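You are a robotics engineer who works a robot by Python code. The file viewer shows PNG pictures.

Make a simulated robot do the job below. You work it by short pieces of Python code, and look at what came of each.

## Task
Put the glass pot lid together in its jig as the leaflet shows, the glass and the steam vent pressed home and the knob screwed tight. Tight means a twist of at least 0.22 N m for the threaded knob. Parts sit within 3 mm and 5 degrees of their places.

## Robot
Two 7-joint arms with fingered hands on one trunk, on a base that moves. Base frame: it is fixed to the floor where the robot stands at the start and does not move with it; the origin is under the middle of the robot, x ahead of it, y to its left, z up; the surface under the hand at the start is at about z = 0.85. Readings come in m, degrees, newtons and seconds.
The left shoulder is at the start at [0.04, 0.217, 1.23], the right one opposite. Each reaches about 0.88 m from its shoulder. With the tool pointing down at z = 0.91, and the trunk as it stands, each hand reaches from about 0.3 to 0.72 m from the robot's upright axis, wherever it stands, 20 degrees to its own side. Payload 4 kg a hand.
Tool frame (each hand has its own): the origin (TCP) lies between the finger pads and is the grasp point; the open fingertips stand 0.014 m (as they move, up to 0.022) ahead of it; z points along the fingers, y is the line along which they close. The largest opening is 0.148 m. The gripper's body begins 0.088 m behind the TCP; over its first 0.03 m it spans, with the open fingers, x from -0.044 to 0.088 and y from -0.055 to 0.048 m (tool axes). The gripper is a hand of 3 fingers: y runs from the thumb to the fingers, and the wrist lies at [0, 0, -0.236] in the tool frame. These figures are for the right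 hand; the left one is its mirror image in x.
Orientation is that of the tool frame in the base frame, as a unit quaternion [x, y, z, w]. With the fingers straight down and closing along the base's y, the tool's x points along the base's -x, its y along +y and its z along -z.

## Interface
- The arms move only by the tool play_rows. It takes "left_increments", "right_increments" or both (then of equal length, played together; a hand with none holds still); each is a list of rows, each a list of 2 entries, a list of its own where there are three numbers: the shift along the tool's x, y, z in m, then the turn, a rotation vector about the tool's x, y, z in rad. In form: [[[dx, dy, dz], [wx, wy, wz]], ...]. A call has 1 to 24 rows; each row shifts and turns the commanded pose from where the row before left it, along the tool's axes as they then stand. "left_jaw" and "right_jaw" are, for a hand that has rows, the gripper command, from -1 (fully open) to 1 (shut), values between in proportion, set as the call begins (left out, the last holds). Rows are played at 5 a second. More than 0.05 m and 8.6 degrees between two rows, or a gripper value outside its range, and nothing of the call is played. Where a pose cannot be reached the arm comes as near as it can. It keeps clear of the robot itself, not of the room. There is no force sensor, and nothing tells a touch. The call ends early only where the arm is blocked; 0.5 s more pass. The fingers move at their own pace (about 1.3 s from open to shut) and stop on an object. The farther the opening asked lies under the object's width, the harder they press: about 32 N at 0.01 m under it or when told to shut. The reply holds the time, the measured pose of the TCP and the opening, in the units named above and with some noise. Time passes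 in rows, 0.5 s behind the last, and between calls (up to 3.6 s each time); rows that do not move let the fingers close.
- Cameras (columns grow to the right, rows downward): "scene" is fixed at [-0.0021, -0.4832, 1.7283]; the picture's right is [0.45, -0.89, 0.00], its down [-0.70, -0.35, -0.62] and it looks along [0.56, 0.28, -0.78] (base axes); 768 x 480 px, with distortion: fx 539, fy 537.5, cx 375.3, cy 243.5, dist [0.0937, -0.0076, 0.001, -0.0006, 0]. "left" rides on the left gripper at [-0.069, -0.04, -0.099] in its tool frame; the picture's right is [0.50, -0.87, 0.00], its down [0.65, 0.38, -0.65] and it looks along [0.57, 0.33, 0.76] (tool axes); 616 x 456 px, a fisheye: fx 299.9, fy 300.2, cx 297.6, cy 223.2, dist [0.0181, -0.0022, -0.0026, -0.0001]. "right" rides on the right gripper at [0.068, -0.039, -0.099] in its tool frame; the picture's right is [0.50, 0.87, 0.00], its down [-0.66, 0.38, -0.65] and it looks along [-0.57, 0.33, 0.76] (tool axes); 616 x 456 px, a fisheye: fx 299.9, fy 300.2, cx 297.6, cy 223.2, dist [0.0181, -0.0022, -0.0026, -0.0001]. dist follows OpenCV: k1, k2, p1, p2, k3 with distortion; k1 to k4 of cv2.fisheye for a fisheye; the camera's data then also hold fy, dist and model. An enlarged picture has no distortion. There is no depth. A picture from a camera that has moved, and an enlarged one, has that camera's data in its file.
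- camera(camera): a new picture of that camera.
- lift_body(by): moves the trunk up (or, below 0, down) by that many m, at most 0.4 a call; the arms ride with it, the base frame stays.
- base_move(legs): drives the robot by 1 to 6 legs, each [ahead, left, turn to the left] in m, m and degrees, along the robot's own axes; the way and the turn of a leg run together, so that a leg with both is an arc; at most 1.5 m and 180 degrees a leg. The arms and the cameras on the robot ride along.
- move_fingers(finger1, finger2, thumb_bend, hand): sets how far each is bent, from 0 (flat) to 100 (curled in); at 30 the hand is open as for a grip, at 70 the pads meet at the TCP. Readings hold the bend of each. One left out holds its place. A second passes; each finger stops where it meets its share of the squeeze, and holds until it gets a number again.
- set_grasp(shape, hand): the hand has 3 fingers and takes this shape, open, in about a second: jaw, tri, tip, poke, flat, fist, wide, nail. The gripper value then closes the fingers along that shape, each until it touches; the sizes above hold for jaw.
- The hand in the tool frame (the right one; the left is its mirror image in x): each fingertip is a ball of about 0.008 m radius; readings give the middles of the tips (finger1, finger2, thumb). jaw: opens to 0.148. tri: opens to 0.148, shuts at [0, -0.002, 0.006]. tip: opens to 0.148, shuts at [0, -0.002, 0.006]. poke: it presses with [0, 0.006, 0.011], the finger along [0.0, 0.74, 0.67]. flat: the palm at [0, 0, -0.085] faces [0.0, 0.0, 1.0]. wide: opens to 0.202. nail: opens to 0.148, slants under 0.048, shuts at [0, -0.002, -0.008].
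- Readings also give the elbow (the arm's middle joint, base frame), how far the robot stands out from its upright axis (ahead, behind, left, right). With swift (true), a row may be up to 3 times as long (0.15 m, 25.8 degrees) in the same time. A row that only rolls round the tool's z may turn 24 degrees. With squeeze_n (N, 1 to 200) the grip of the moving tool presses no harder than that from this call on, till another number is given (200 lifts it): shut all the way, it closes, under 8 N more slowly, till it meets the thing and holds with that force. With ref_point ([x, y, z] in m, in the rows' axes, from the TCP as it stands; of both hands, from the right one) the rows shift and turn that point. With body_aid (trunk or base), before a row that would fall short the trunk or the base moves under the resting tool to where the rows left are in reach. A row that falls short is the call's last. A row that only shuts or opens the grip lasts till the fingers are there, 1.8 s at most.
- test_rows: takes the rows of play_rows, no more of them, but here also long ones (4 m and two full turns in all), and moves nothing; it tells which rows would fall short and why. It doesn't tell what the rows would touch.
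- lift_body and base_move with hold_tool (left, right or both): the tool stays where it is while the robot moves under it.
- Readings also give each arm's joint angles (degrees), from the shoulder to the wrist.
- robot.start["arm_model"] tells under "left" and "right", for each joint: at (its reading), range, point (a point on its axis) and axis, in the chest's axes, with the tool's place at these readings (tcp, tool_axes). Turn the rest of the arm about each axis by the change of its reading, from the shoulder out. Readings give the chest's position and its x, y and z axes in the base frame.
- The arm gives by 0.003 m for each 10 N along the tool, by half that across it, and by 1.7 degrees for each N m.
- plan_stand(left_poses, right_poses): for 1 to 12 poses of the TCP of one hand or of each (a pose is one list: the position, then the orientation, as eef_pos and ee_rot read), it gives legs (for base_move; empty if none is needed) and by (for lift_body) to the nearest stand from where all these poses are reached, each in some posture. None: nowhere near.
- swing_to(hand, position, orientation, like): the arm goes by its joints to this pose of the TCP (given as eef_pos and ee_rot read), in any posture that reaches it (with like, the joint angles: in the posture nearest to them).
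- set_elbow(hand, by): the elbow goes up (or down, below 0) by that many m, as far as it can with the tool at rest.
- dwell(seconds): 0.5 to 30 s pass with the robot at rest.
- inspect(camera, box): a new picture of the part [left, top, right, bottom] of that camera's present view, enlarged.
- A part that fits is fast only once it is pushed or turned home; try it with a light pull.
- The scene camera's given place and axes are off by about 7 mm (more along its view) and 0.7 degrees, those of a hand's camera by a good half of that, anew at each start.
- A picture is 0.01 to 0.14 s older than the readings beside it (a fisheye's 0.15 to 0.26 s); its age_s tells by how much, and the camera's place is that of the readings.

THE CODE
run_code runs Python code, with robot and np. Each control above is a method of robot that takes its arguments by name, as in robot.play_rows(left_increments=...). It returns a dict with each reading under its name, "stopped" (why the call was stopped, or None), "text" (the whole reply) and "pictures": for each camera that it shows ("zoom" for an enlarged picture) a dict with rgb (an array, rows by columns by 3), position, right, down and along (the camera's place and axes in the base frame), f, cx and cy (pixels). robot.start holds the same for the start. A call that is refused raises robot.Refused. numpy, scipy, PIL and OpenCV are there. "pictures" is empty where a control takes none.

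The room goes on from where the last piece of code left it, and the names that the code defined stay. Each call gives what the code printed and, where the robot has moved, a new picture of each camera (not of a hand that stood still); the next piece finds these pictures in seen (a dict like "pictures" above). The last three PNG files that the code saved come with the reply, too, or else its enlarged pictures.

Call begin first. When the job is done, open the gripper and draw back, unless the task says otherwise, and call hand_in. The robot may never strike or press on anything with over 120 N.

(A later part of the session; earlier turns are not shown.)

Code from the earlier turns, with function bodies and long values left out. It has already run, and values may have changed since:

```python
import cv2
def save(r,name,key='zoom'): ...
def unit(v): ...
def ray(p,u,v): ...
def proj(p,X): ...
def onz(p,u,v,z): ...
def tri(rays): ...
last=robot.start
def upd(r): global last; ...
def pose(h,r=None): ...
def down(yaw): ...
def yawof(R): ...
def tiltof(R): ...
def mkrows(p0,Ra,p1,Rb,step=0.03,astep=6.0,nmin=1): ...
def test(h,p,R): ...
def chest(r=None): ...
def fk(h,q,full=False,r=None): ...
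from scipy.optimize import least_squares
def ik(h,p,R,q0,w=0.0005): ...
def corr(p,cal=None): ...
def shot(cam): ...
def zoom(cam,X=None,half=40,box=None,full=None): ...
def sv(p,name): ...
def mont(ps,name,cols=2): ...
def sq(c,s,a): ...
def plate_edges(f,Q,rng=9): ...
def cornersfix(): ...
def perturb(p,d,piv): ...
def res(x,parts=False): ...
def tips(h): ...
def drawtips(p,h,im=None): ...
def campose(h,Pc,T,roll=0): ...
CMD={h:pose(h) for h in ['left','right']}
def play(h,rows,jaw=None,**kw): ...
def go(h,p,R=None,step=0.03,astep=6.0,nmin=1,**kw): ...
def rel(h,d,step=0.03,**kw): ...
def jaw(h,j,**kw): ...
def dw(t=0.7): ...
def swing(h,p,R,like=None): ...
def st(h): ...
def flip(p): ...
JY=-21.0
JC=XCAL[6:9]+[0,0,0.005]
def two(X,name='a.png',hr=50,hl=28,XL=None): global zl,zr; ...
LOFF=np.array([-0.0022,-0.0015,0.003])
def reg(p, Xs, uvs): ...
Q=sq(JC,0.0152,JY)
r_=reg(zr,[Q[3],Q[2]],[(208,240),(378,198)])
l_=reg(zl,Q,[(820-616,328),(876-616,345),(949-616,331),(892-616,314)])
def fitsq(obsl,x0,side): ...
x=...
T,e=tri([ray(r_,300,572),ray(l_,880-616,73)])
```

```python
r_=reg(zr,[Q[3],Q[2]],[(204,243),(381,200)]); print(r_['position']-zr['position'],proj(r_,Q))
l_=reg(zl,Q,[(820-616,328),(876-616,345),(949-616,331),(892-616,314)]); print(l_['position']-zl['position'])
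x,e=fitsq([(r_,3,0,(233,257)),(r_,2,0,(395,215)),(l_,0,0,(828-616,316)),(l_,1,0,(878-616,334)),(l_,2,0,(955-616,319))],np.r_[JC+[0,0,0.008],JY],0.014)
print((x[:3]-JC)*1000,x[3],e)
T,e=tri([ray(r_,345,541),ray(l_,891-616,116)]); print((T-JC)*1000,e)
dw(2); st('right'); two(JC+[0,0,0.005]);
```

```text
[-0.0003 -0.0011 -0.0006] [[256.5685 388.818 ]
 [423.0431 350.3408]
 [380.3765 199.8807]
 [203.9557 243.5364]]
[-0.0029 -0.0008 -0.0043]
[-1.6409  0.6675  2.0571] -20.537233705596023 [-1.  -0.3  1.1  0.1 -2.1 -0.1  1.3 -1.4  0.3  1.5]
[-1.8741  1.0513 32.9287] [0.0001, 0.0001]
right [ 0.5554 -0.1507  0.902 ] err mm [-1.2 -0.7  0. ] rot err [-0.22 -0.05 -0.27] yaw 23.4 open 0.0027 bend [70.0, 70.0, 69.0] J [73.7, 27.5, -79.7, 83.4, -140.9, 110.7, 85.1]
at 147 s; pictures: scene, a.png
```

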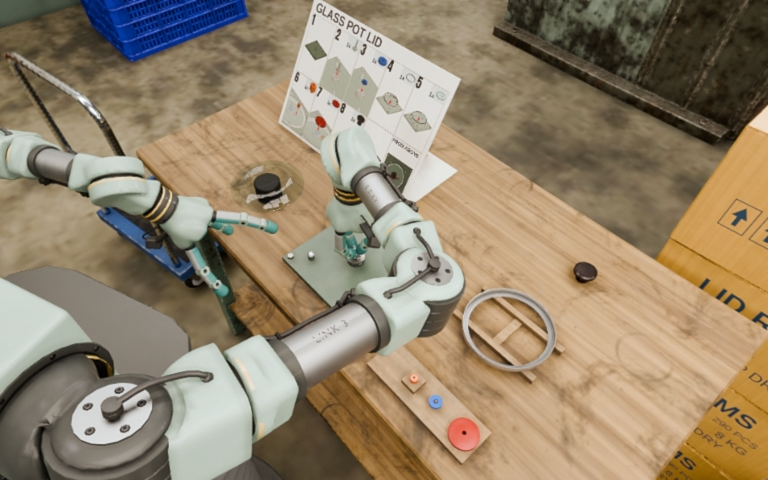

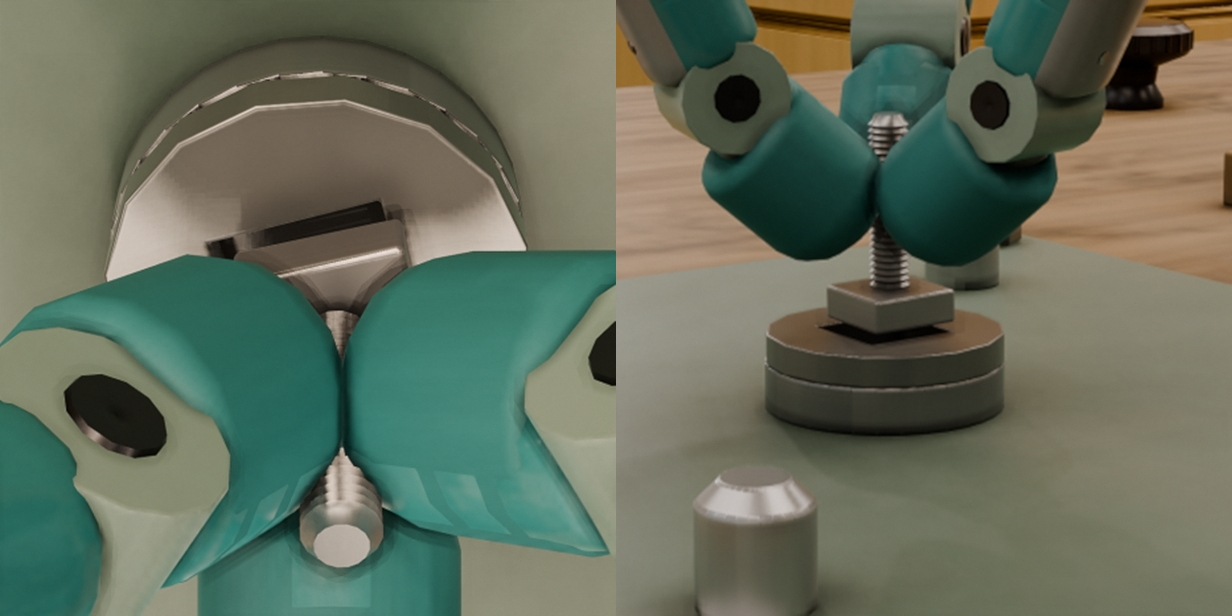

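```python
def gray(p): return cv2.cvtColor(p['rgb'],cv2.COLOR_RGB2GRAY).astype(np.float32)
def track(p0,box,p1):
    x0,y0,x1,y1=box; T=p0['rgb'][y0:y1,x0:x1].astype(np.float32)
    m=cv2.matchTemplate(p1['rgb'].astype(np.float32),T,cv2.TM_CCOEFF_NORMED); _,mx,_,(a,b)=cv2.minMaxLoc(m)
    da=db=0
    if 0<a<m.shape[1]-1: da=0.5*(m[b,a-1]-m[b,a+1])/(m[b,a-1]-2*m[b,a]+m[b,a+1])
    if 0<b<m.shape[0]-1: db=0.5*(m[b-1,a]-m[b+1,a])/(m[b-1,a]-2*m[b,a]+m[b+1,a])
    return np.array([a+da-x0,b+db-y0]),round(mx,2)
zr0,zl0=zr,zl
def meas():
    two(JC+[0,0,0.005])
    dB,s1=track(zr0,(130,30,500,170),zr); dH,s2=track(zr0,(290,215,410,300),zr)
    lB,s3=track(zl0,(140,350,400,440),zl); lH,s4=track(zl0,(215,255,340,325),zl)
    r_=reg(zr,[Q[3],Q[2]],np.array([(205,243),(382,200)])+dB)
    l_=reg(zl,Q,np.array([(820-616,328),(876-616,345),(949-616,331),(892-616,314)])+lB)
    x,e=fitsq([(r_,3,0,np.array((236,256))+dH),(r_,2,0,np.array((398,218))+dH),(l_,0,0,np.array((827-616,316))+lH),(l_,1,0,np.array((876-616,334))+lH),(l_,2,0,np.array((953-616,319))+lH)],np.r_[JC+[0,0,0.008],JY],0.014)
    print('off mm',((x[:3]-JC)*1000).round(2),'yaw %.1f'%x[3],(s1,s2,s3,s4),'reading err',((pose('right')[0]-CMD['right'][0])*1000).round(1),last['chest position']); return x[:3]-JC
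d=meas()
for i in range(4):
    if np.linalg.norm(d[:2])<0.0003: break
    c=np.r_[-0.7*d[:2],0]; print('cmd',c*1000); rel('right',c); dw(); d=meas()
```

```text
off mm [-1.5   0.83  2.05] yaw -22.0 (1.0, 1.0, 1.0, 1.0) reading err [-1.2 -0.7  0. ] [0.0052, 0.0009, 1.2323]
cmd [ 1.0525 -0.5801  0.    ]
off mm [-0.12 -0.57  2.55] yaw -21.8 (0.97, 0.95, 0.99, 0.98) reading err [ 0.2 -1.5  0.4] [0.0052, 0.0009, 1.2323]
cmd [0.0823 0.3962 0.    ]
off mm [-0.39  0.11  2.04] yaw -22.0 (0.98, 0.96, 0.99, 0.98) reading err [ 0.3  0.  -0.5] [0.0052, 0.0009, 1.2323]
cmd [ 0.2757 -0.0764  0.    ]
off mm [-0.47  0.16  2.13] yaw -22.0 (0.97, 0.96, 0.99, 0.99) reading err [ 0.   0.1 -0.5] [0.0052, 0.0009, 1.2323]
cmd [ 0.3278 -0.1107  0.    ]
off mm [1.23 0.12 1.69] yaw -21.3 (0.96, 0.95, 1.0, 0.98) reading err [ 0.6  0.9 -0.3] [0.0052, 0.0009, 1.2323]
at 152 s; pictures: scene, a.png
```

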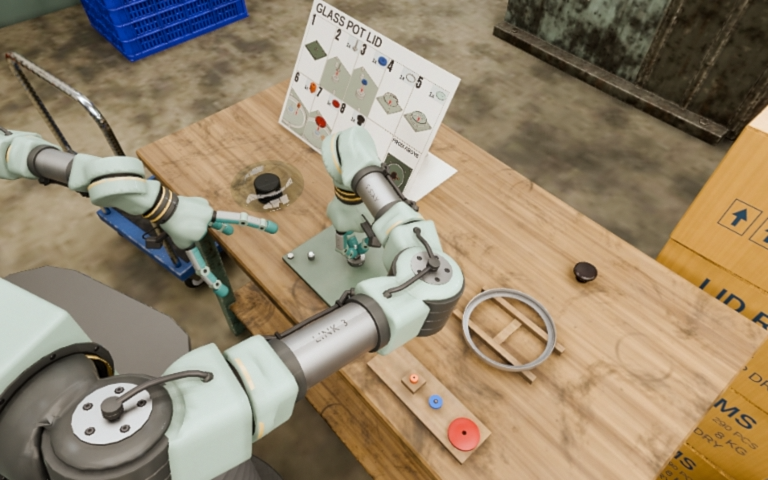

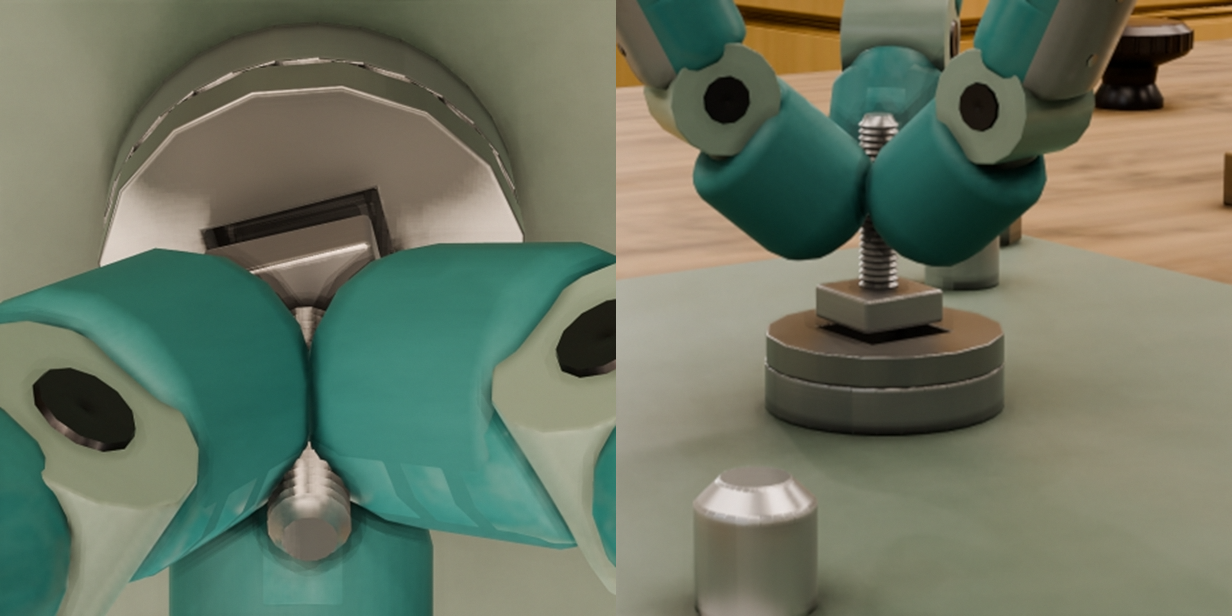

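```python
rel('right',[-0.0007,0,-0.001]); dw(); d=meas()
rel('right',[-0.4*d[0],-0.4*d[1],-0.002],step=0.001); dw(); st('right'); two(JC+[0,0,0.005]);
```

```text
off mm [0.08 0.21 0.83] yaw -21.2 (0.97, 0.87, 0.99, 0.95) reading err [-1.  -0.2 -0.7] [0.0052, 0.0009, 1.2323]
right [ 0.5592 -0.1527  0.899 ] err mm [ 1.5 -2.2  0. ] rot err [-0.22 -0.05 -0.27] yaw 23.4 open 0.0022 bend [70.0, 70.0, 69.0] J [73.5, 27.4, -79.7, 82.7, -140.9, 110.3, 84.8]
at 155 s; pictures: scene, a.png
```

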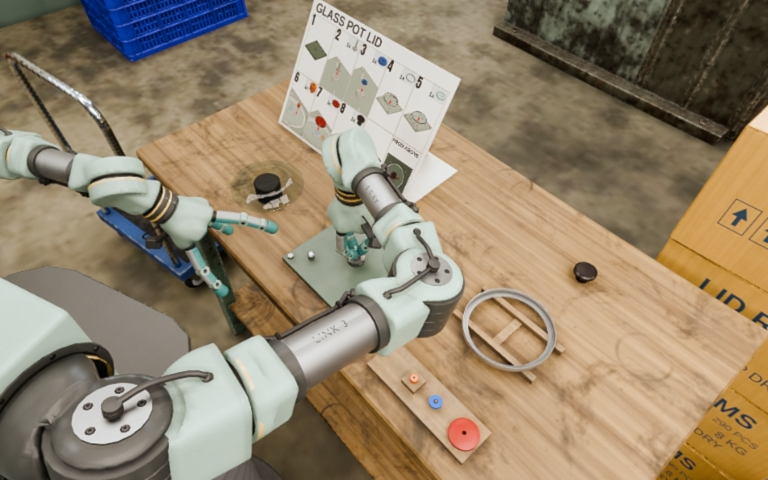

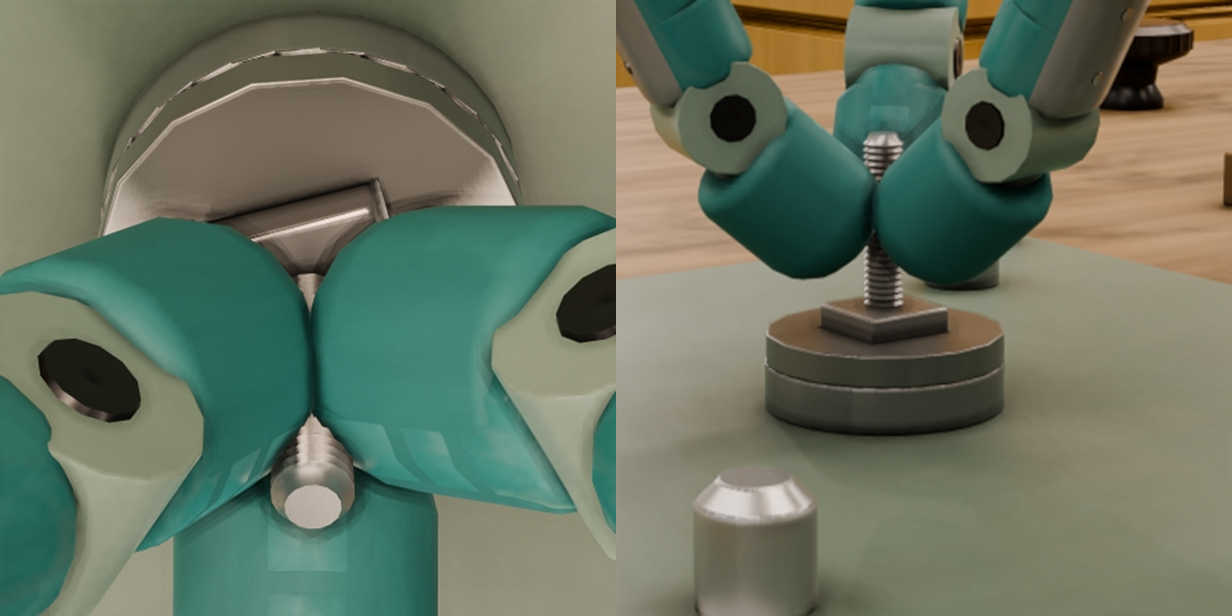

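```python
rel('right',[0,0,-0.0035],step=0.001); dw(); st('right'); two(JC+[0,0,0.005]);
```

```text
right [ 0.5577 -0.152   0.8949] err mm [ 0.  -1.5 -0.6] rot err [-0.22 -0.05 -0.27] yaw 23.4 open 0.0019 bend [70.0, 70.0, 69.0] J [73.1, 27.4, -79.7, 82.5, -141.0, 109.9, 84.8]
at 157 s; pictures: scene, right, a.png
```

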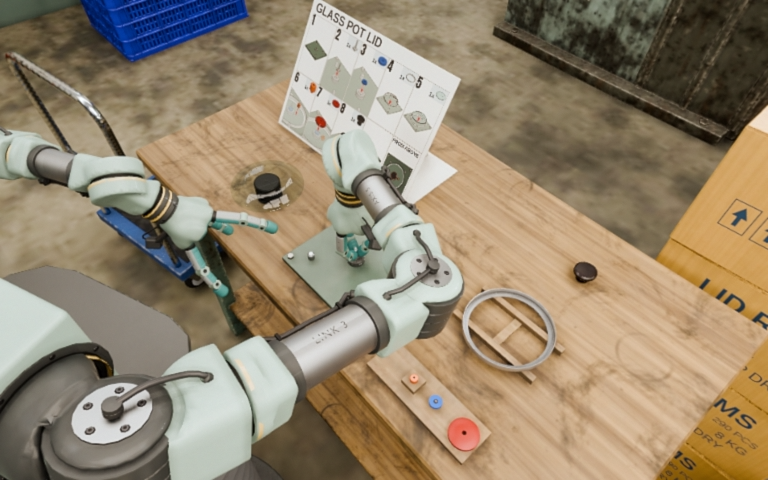

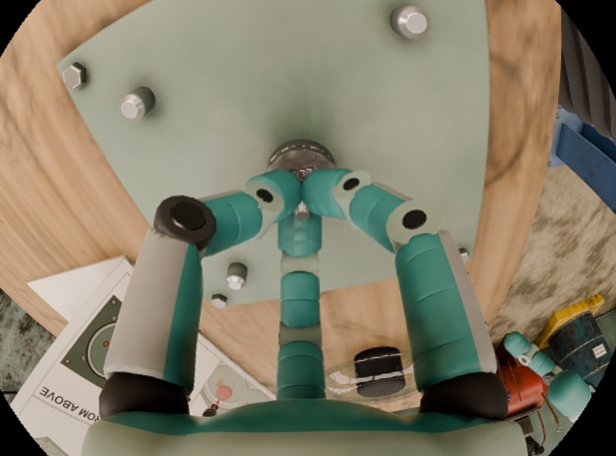

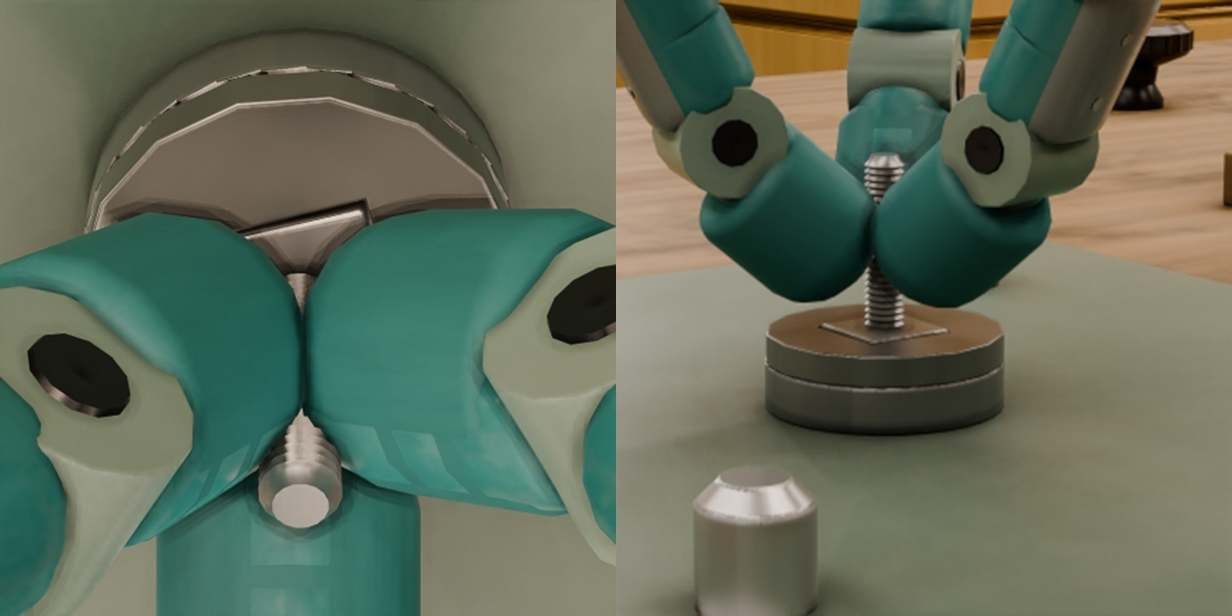

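```python
rel('right',[0,0,-0.0008]); jaw('right',0.6); rel('right',[0,0,0.03],step=0.01); dw(); two(JC+[0,0,0.012]);
ZS=(zr,zl)
rel('right',[0,0,0.03]); go('right',[0.35,-0.43,0.96],38); jaw('right',-0.5); go('right',[0.35,-0.43,0.935],38); dw()
BL=np.array([0.359,-0.405,0.868]); RD=np.array([0.336,-0.463,0.866])
f=shot('right'); B1=[zoom('right',BL,40,full=f),zoom('right',RD,65,full=f)]; mont(B1,'b.png')
go('right',[0.35,-0.43,0.935],128);go('right',[0.35,-0.43,0.935],200); dw(); st('right')
f=shot('right'); B2=[zoom('right',BL,40,full=f),zoom('right',RD,65,full=f)]; mont(B2,'c.png')
```

```text
right [ 0.3498 -0.4315  0.9351] err mm [-0.2 -1.5  0.1] rot err [ 0.07  0.25 -0.19] yaw -160.2 open 0.1088 bend [40.0, 40.0, 41.0] J [72.2, 82.8, -83.5, 120.2, -127.4, 97.9, -101.9]
at 176 s; pictures: scene, right, a.png, b.png, c.png
```

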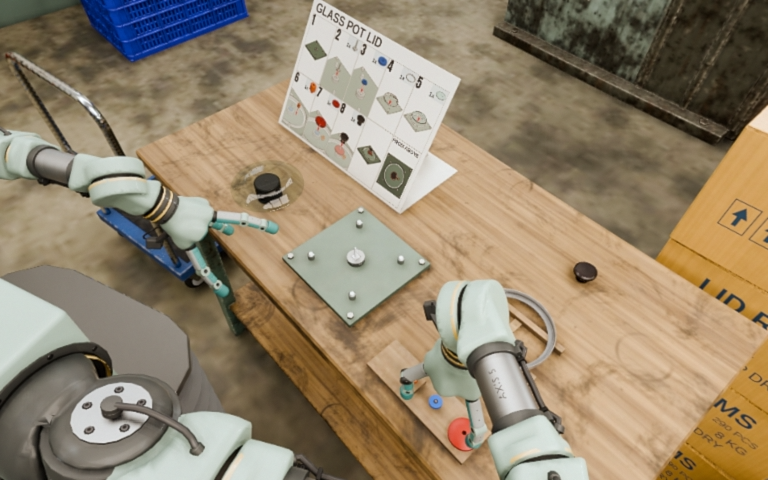

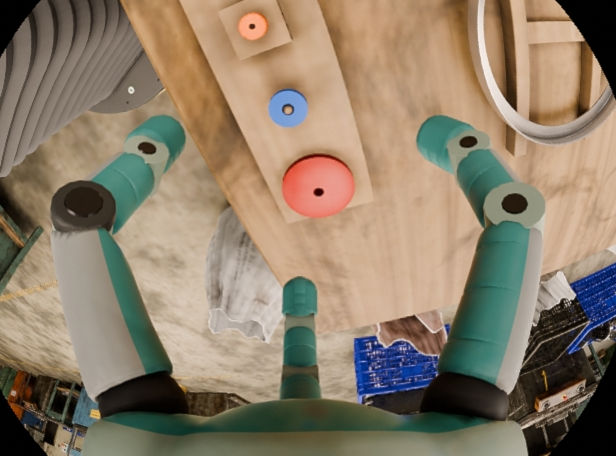

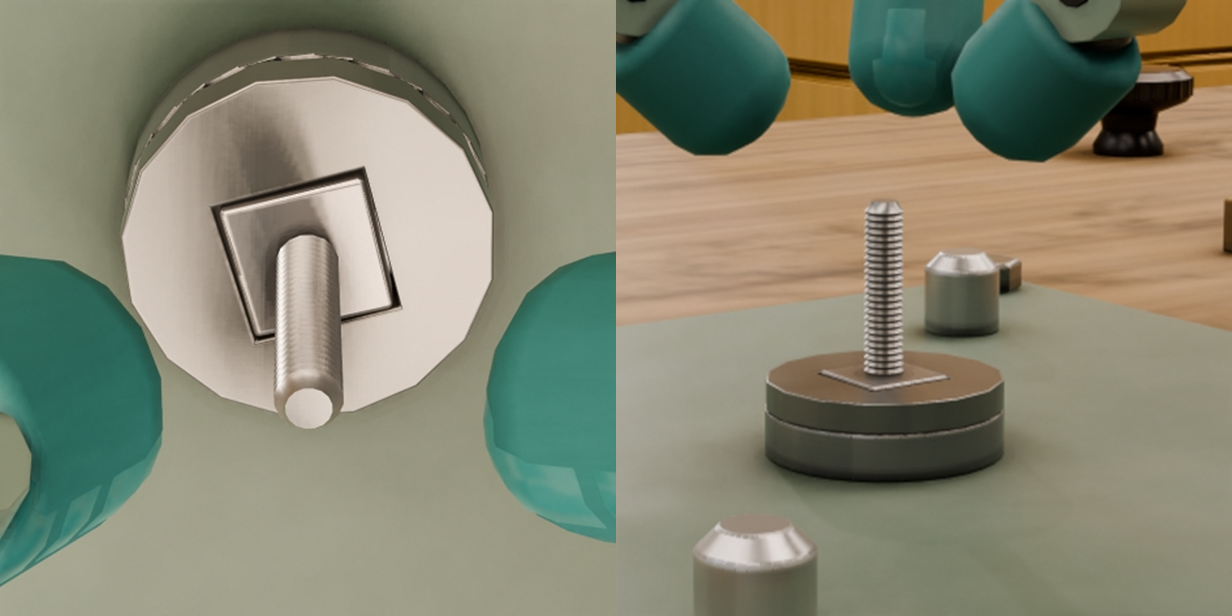

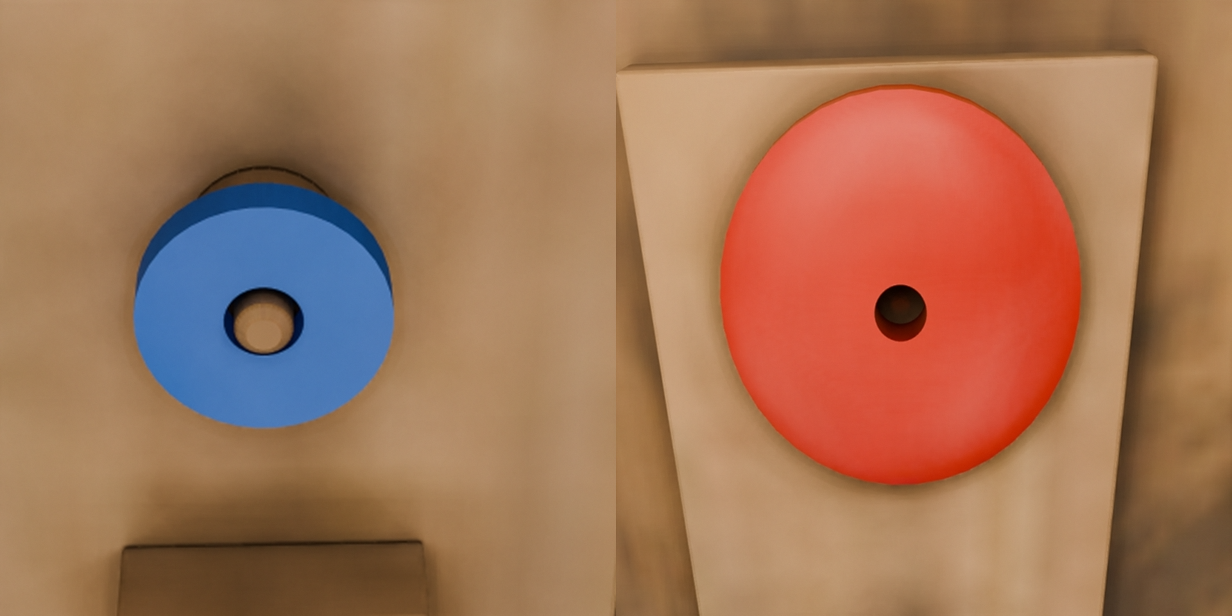

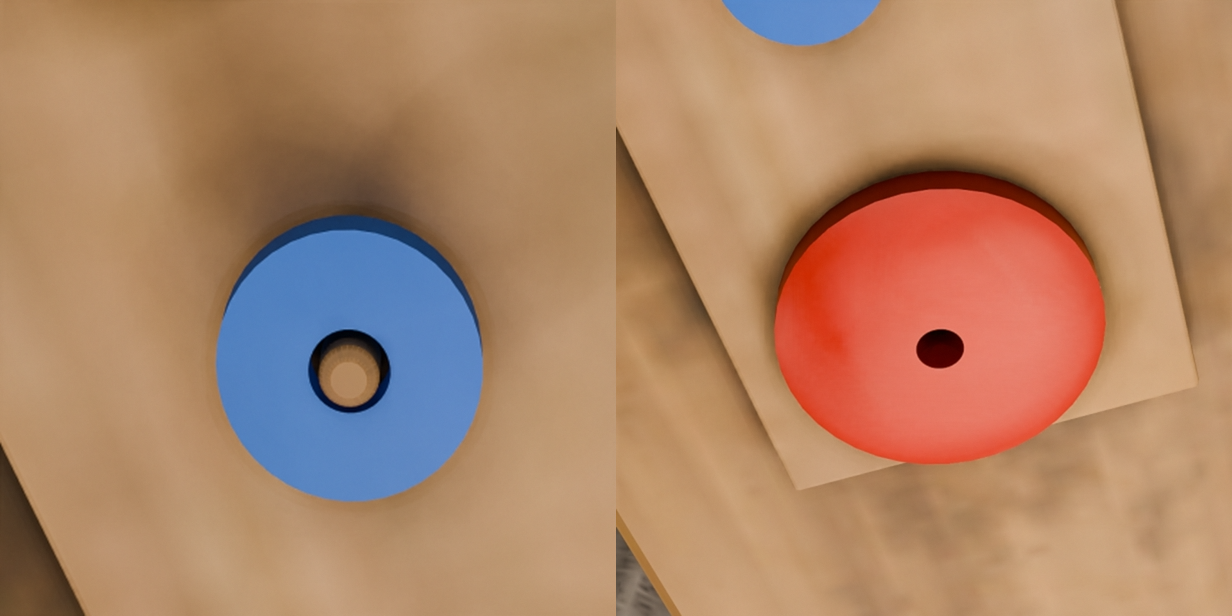

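```python
BT,e=tri([ray(B1[0],264,321),ray(B2[0],349.5,371)]); print('blue top',BT,e)
for b,pts in [(B1[0],[(135,318),(394,318),(264,207),(264,428),(223,321),(305,321)]),(B2[0],[(217,366),(483,366),(350,230),(350,501),(308,371),(391,371)])]:
    W=np.array([onz(b,*u,BT[2]) for u in pts]); print(np.linalg.norm(W[:,:2]-BT[:2],axis=1))
def circ(c,r,n=60,R=None):
    t=np.linspace(0,2*np.pi,n); P=np.stack([r*np.cos(t),r*np.sin(t),0*t],1)
    if R is not None: P=R.apply(P)
    return np.array(c)+P
for h in [0.003,0.004,0.005]: print(h,proj(B1[0],circ(BT-[0,0,h],0.011))[:,1].min(),'obs 183')
RT,e=tri([ray(B1[1],901-616,313),ray(B2[1],940-616,348.5)]); print('red top',RT,e)
for z in [RT[2],RT[2]-0.002,RT[2]-0.004]:
  for b,pts in [(B1[1],[(721,290),(1081,285),(900,89),(900,485),(875,313),(927,313)]),(B2[1],[(775,330),(1105,320),(940,189),(940,463),(916,349),(964,348)])]:
    W=np.array([onz(b,u[0]-616,u[1],z) for u in pts]); print(z,np.linalg.norm(W[:,:2]-RT[:2],axis=1))
for h in [0.005,0.006,0.007,0.008]: print(h,proj(B2[1],circ(RT-[0,0,h],0.024))[:,1].min(),'obs 171')
# screw tip in jig
r_=reg(ZS[0],Q,[(255,344),(402,308),(366,167),(211,207)]); l_=reg(ZS[1],Q,[(820-616,374),(876-616,391),(949-616,377),(892-616,360)])
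TIP,e=tri([ray(r_,309,409),ray(l_,884-616,202)]); print(TIP,TIP-JC,e)
```

```text
blue top [ 0.3607 -0.4086  0.8734] [0.0006, 0.0006]
[0.0118 0.0106 0.0114 0.0113 0.0042 0.0029]
[0.0118 0.0106 0.0111 0.0115 0.0041 0.0029]
0.003 192.27674491832852 obs 183
0.004 186.27802247985449 obs 183
0.005 180.32695770280878 obs 183
red top [ 0.3365 -0.4684  0.8685] [0.0006, 0.0006]
0.8684814376957362 [0.0256 0.0245 0.0258 0.0244 0.0042 0.003 ]
0.8684814376957362 [0.026  0.0246 0.0271 0.023  0.0043 0.0031]
0.8664814376957362 [0.0259 0.0247 0.0256 0.0251 0.0043 0.0031]
0.8664814376957362 [0.026  0.0248 0.026  0.0247 0.0045 0.0036]
0.8644814376957362 [0.0261 0.025  0.0254 0.0259 0.0044 0.0033]
0.8644814376957362 [0.0261 0.0251 0.0249 0.0263 0.005  0.0045]
0.005 191.47318856549788 obs 171
0.006 188.12603276988733 obs 171
0.007 184.8047504395073 obs 171
0.008 181.50904272713973 obs 171
[ 0.5583 -0.1516  0.9012] [ 0.0002 -0.      0.0266] [0.0001, 0.0001]
at 176 s; pictures: none, as the robot has not moved
```

```python
go('right',[0.3607,-0.4086,0.935],100); go('right',[0.3607,-0.4086,0.93],2)
jaw('right',0.52); go('right',[0.3607,-0.4086,0.895],2,step=0.012); dw(); st('right')
z1=zoom('right',BT,60); print(proj(z1,BT))
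go('right',[0.3607,-0.4086,0.8775],2,step=0.005); dw(); st('right')
z2=zoom('right',BT,60); print(proj(z2,BT),proj(z2,tips('right').mean(0)+[0,0,0.002]))
mont([z1,drawtips(z2,'right')],'a.png')
```

```text
right [ 0.361  -0.4091  0.8946] err mm [ 0.3 -0.5 -0.4] rot err [0.22 0.35 0.29] yaw 2.3 open 0.0361 bend [61.0, 60.0, 60.0] J [51.7, 77.1, -66.0, 119.0, -133.8, 98.9, 98.5]
[306.9049 317.6346]
right [ 0.3603 -0.4101  0.8769] err mm [-0.4 -1.5 -0.6] rot err [0.22 0.35 0.29] yaw 2.3 open 0.0361 bend [61.0, 60.0, 60.0] J [49.6, 76.5, -66.5, 117.9, -134.4, 96.1, 99.4]
[307.7213 312.8902] [291.74   295.0597]
at 190 s; pictures: scene, right, a.png
```

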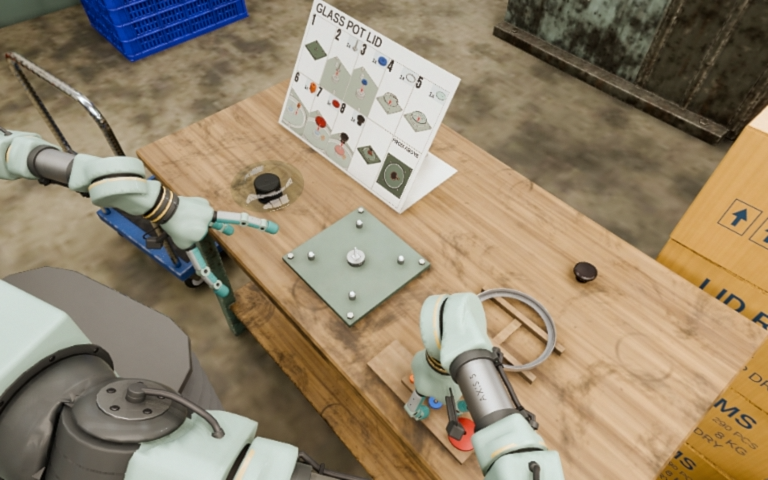

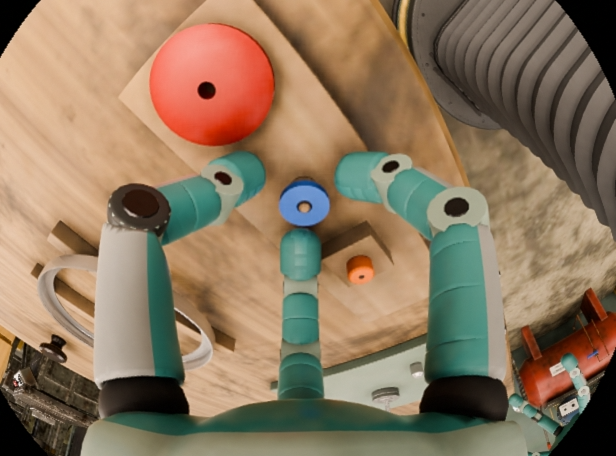

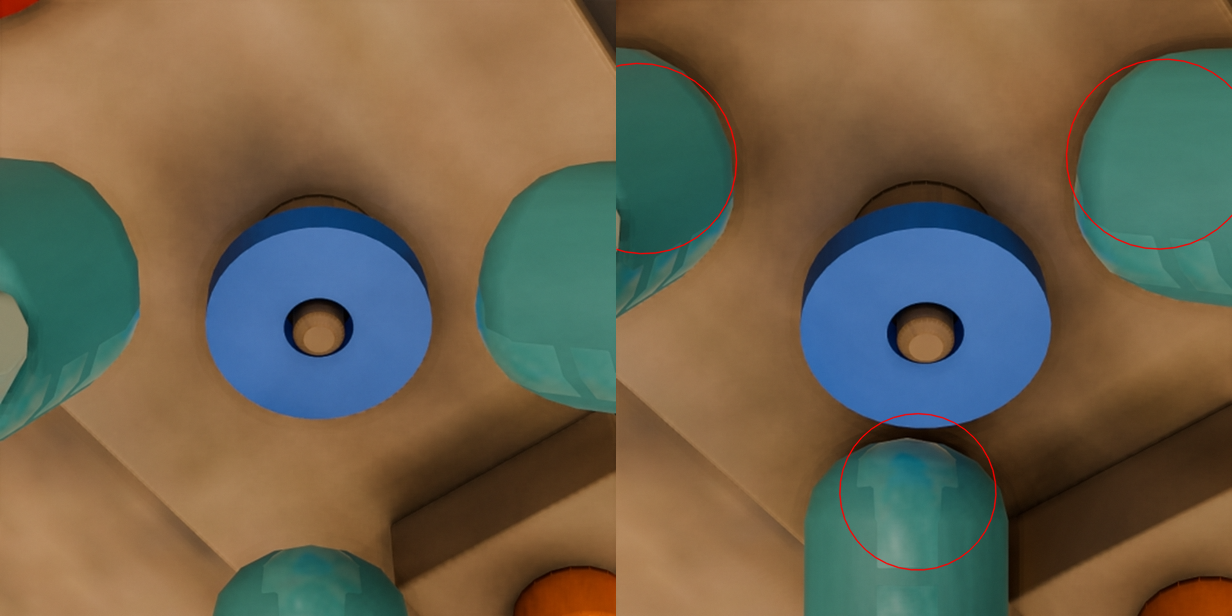

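```python
print(onz(z1,319,327,BT[2]),onz(z2,925.5-616,333,BT[2]))
for z,a,b in [(z1,(205,324),(432,324)),(z2,(800-616,328),(1051-616,328))]: print(np.linalg.norm(onz(z,*a,BT[2])-onz(z,*b,BT[2])))
rel('right',[0.0005,0.0015,0]); dw(); st('right')
z2=zoom('right',BT,60); print(proj(z2,BT),proj(z2,tips('right').mean(0)+[0,0,0.002]))
sv(drawtips(z2,'right'),'a.png')
```

```text
[ 0.361  -0.407   0.8734] [ 0.3626 -0.4073  0.8734]
0.022942395519301675
0.022900498456674856
right [ 0.3623 -0.408   0.8763] err mm [ 1.1 -0.9 -1.2] rot err [0.22 0.35 0.29] yaw 2.3 open 0.0361 bend [61.0, 60.0, 60.0] J [49.7, 76.1, -66.5, 117.9, -134.6, 96.4, 99.6]
[307.8144 312.5513] [299.5108 315.8463]
at 191 s; pictures: scene, a.png
```

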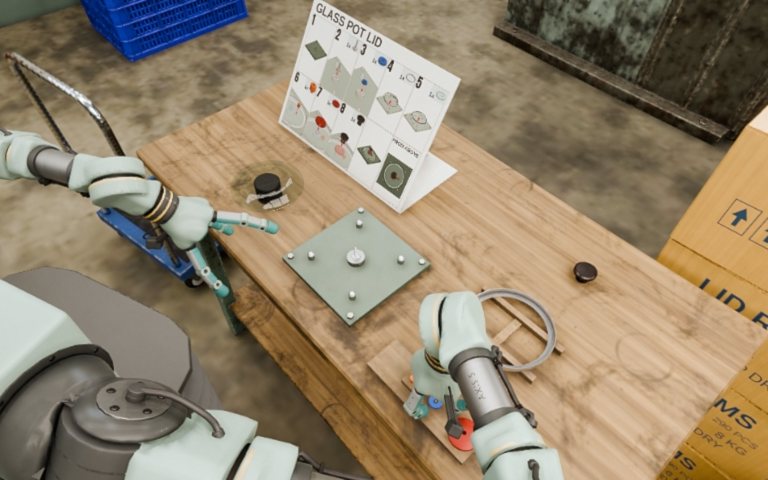

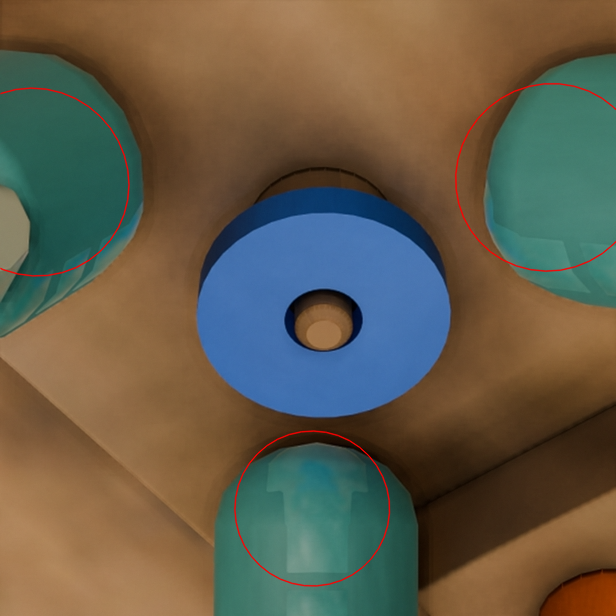

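```python
f=shot('left'); print(proj(f,BT)); z=flip(zoom('left',BT+LOFF,25,full=f)); sv(z,'a.png'); print(z['f'])
```

```text
[118.2734 223.1009]
2297.9
at 191 s; pictures: a.png
```

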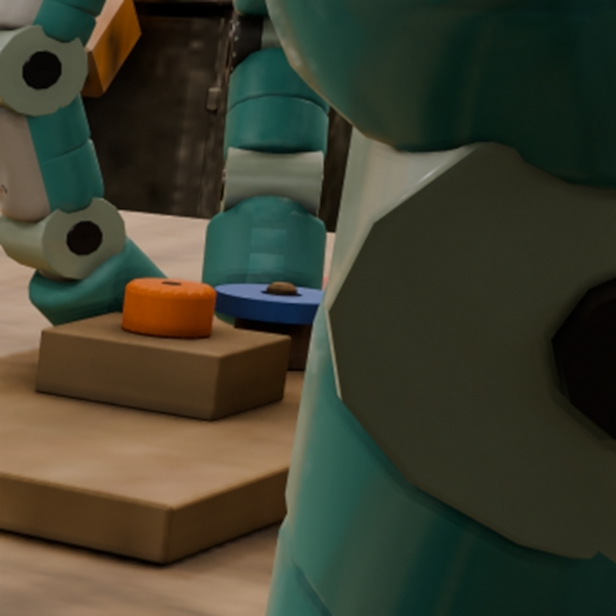

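```python
rel('right',z2['right']*0.0006+[0,0,0.0012]); jaw('right',1.0,squeeze_n=6); dw(1); st('right')
z1=zoom('right',BT,60); zl_=flip(zoom('left',BT+LOFF,25))
rel('right',[0,0,0.025],step=0.004); dw(); st('right')
z2=zoom('right',BT+[0,0,0.025],60); zl2=flip(zoom('left',BT+LOFF+[0,0,0.02],25))
mont([z1,zl_],'a.png'); mont([z2,zl2],'b.png')
```

```text
right [ 0.3602 -0.408   0.879 ] err mm [-0.7 -1.4  0.3] rot err [0.22 0.35 0.29] yaw 2.3 open 0.0187 bend [66.0, 66.0, 64.0] J [49.8, 76.3, -66.5, 118.2, -134.6, 96.6, 99.7]
right [ 0.3609 -0.4066  0.9034] err mm [ 0.  -0.  -0.3] rot err [0.22 0.35 0.29] yaw 2.3 open 0.0195 bend [66.0, 67.0, 64.0] J [52.5, 77.2, -65.2, 119.8, -133.7, 100.6, 98.1]
at 198 s; pictures: scene, right, a.png, b.png
```

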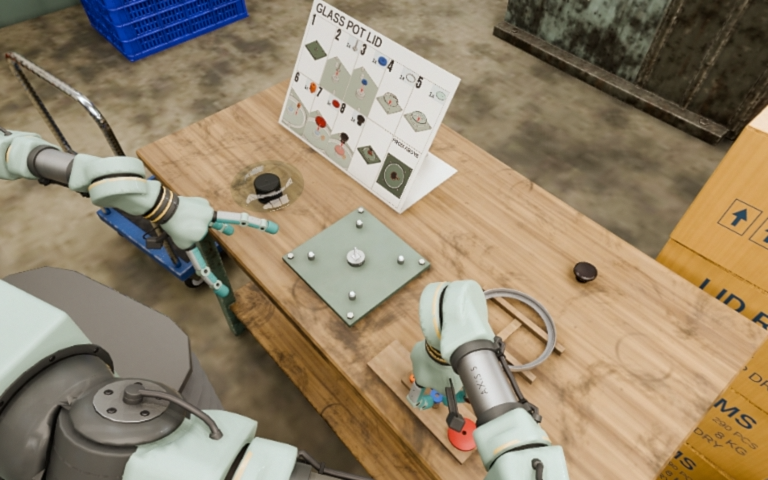

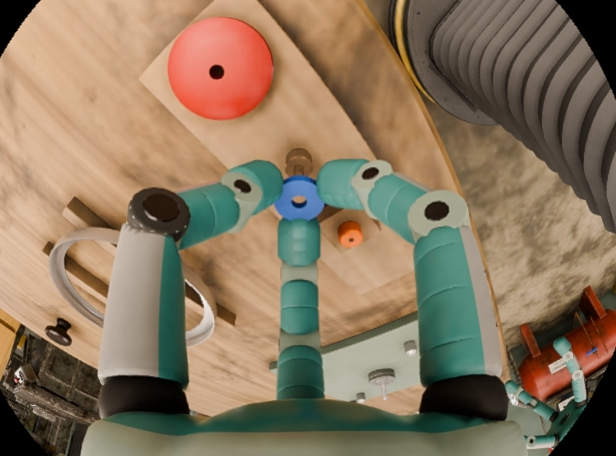

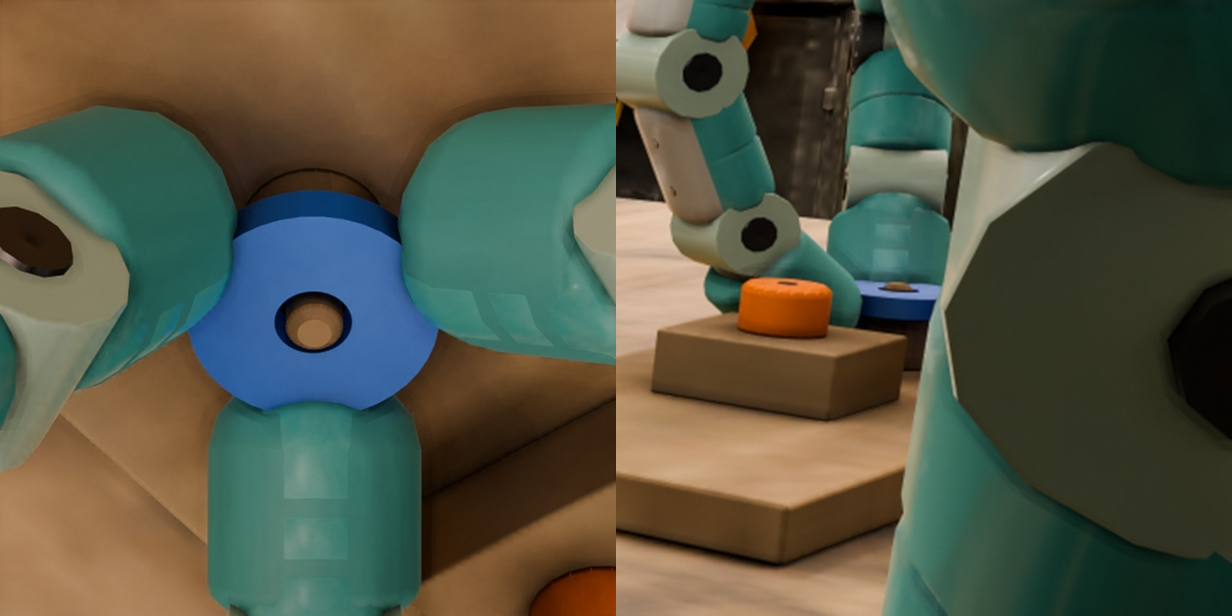

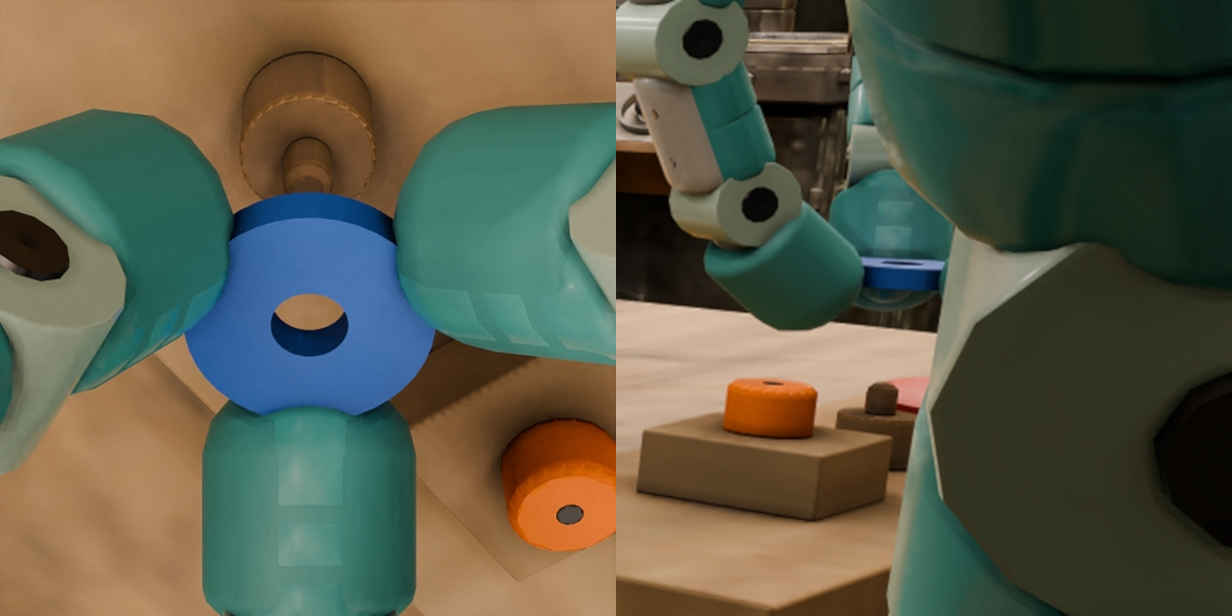

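```python
rel('right',[0,0,0.04],step=0.015)
go('right',[JC[0]-0.0005,JC[1],0.945],33,step=0.02); go('right',[JC[0]-0.0005,JC[1],0.914],33,step=0.008); dw(); st('right')
two(TIP-[0,0,0.004],hr=55);
```

```text
right [ 0.5583 -0.1508  0.9134] err mm [ 0.7  0.7 -0.6] rot err [ 0.03 -0.11 -0.01] yaw 33.0 open 0.0196 bend [66.0, 67.0, 64.0] J [73.6, 27.6, -77.4, 83.8, -142.5, 113.6, 73.6]
at 206 s; pictures: scene, right, a.png
```

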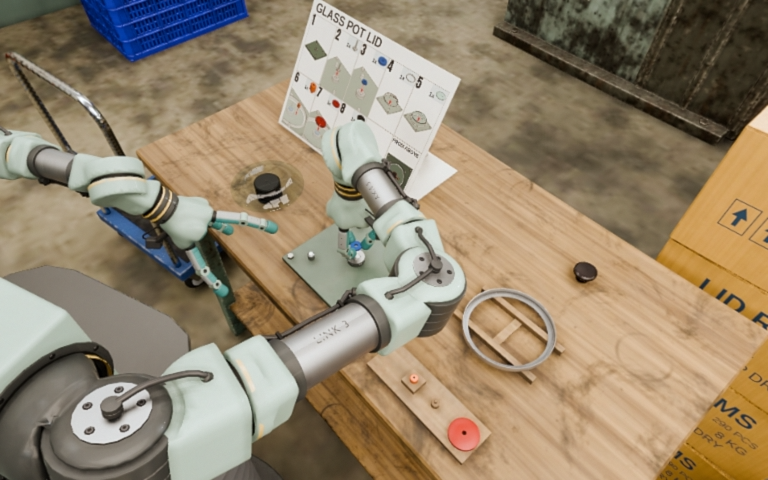

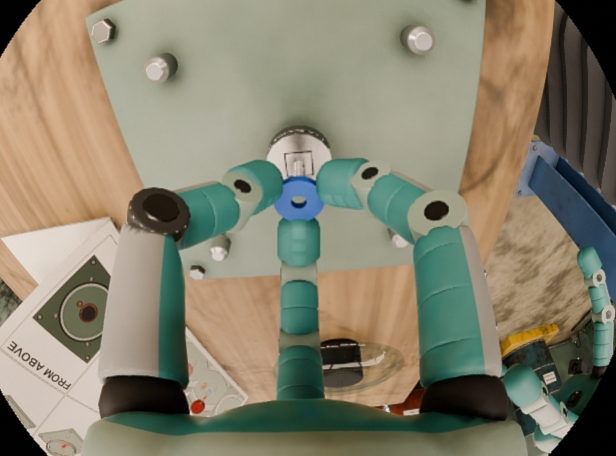

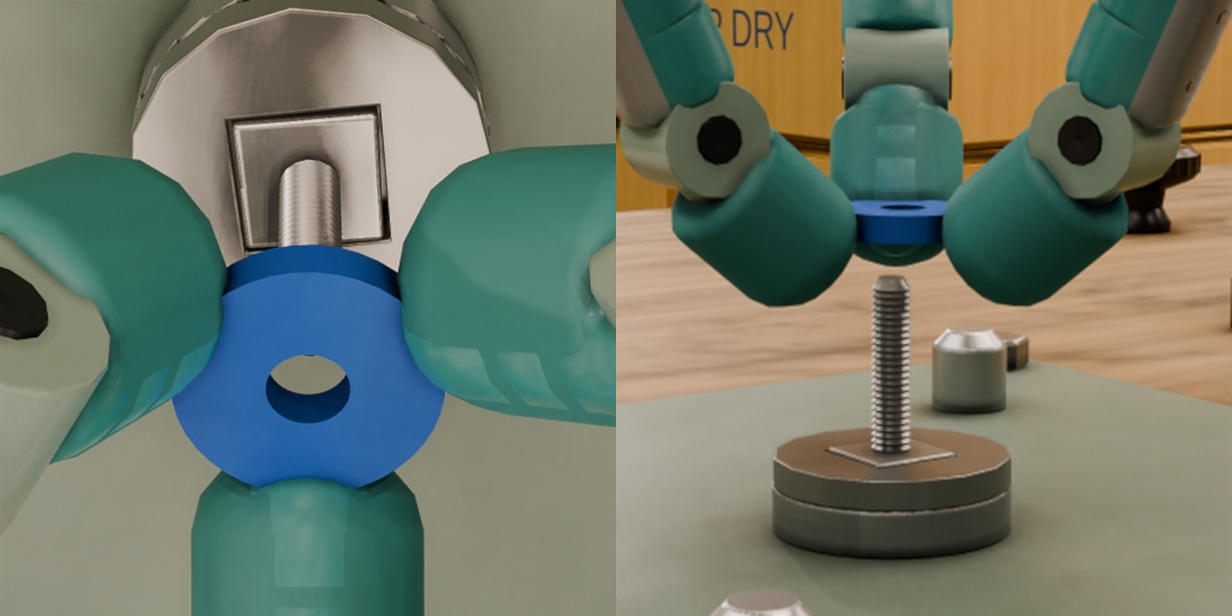

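```python
r_=reg(zr,Q,[(245,253),(391,238),(382,104),(226,120)]); print(proj(r_,Q)); l_=reg(zl,[TIP],[(891-616,278)])
H,e=tri([ray(r_,308,389),ray(l_,903.5-616,207)]); print((H-TIP)*1000,e)
rel('right',np.r_[(TIP-H)[:2]*0.9,-0.004],step=0.003); dw(); st('right'); two(TIP-[0,0,0.004],hr=55);
```

```text
[[244.7429 252.8921]
 [391.5803 239.6227]
 [381.1247 104.5729]
 [225.1212 119.5336]]
[-0.701  -2.0461 10.5948] [0.0002, 0.0002]
right [ 0.5581 -0.1494  0.9094] err mm [-0.2  0.3 -0.6] rot err [ 0.03 -0.11 -0.01] yaw 33.0 open 0.0196 bend [66.0, 67.0, 64.0] J [73.3, 27.1, -77.5, 83.2, -142.7, 113.1, 73.7]
at 208 s; pictures: scene, right, a.png
```

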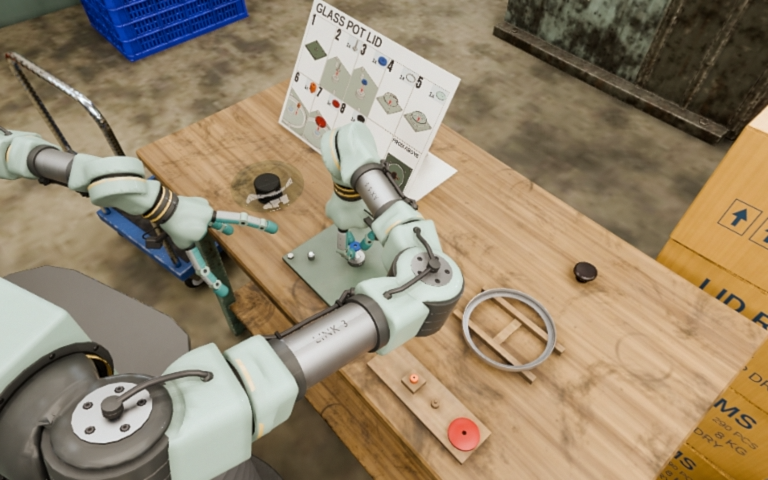

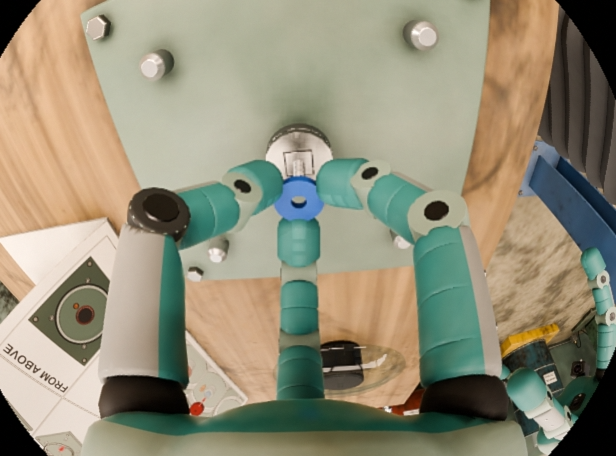

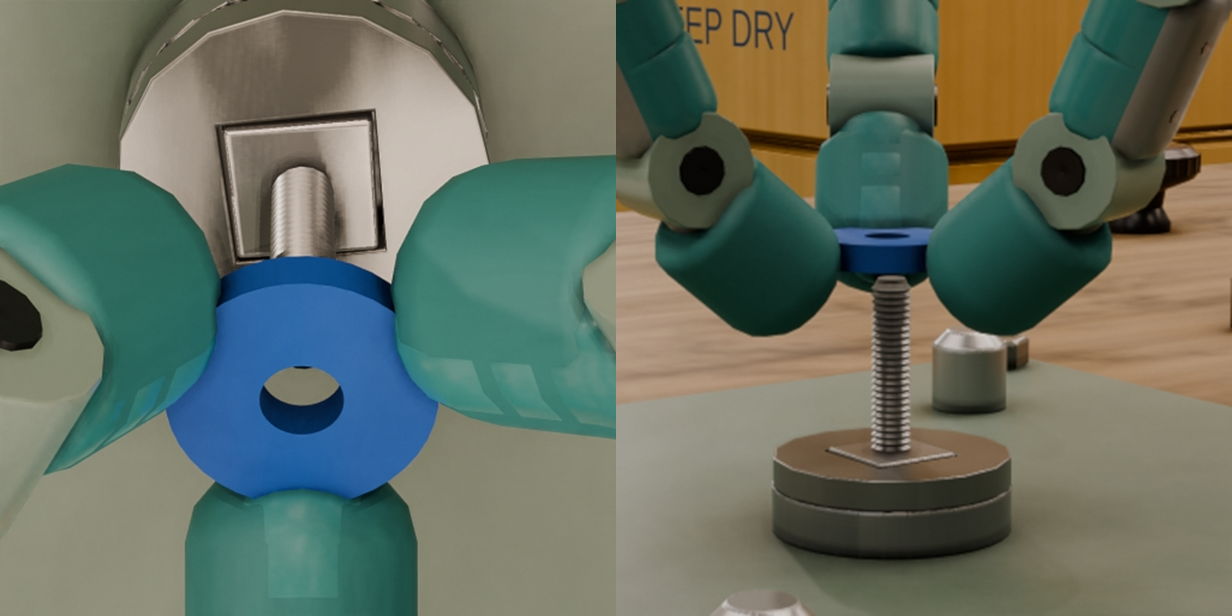

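```python
rel('right',[-0.0003,-0.0003,-0.008],step=0.0015); dw(); st('right'); two(TIP-[0,0,0.006],hr=55);
```

```text
right [ 0.5576 -0.1512  0.9015] err mm [-0.4 -1.2 -0.5] rot err [ 0.03 -0.11 -0.01] yaw 33.0 open 0.0196 bend [66.0, 67.0, 64.0] J [72.5, 27.2, -77.5, 83.0, -142.9, 112.3, 73.9]
at 210 s; pictures: scene, right, a.png
```

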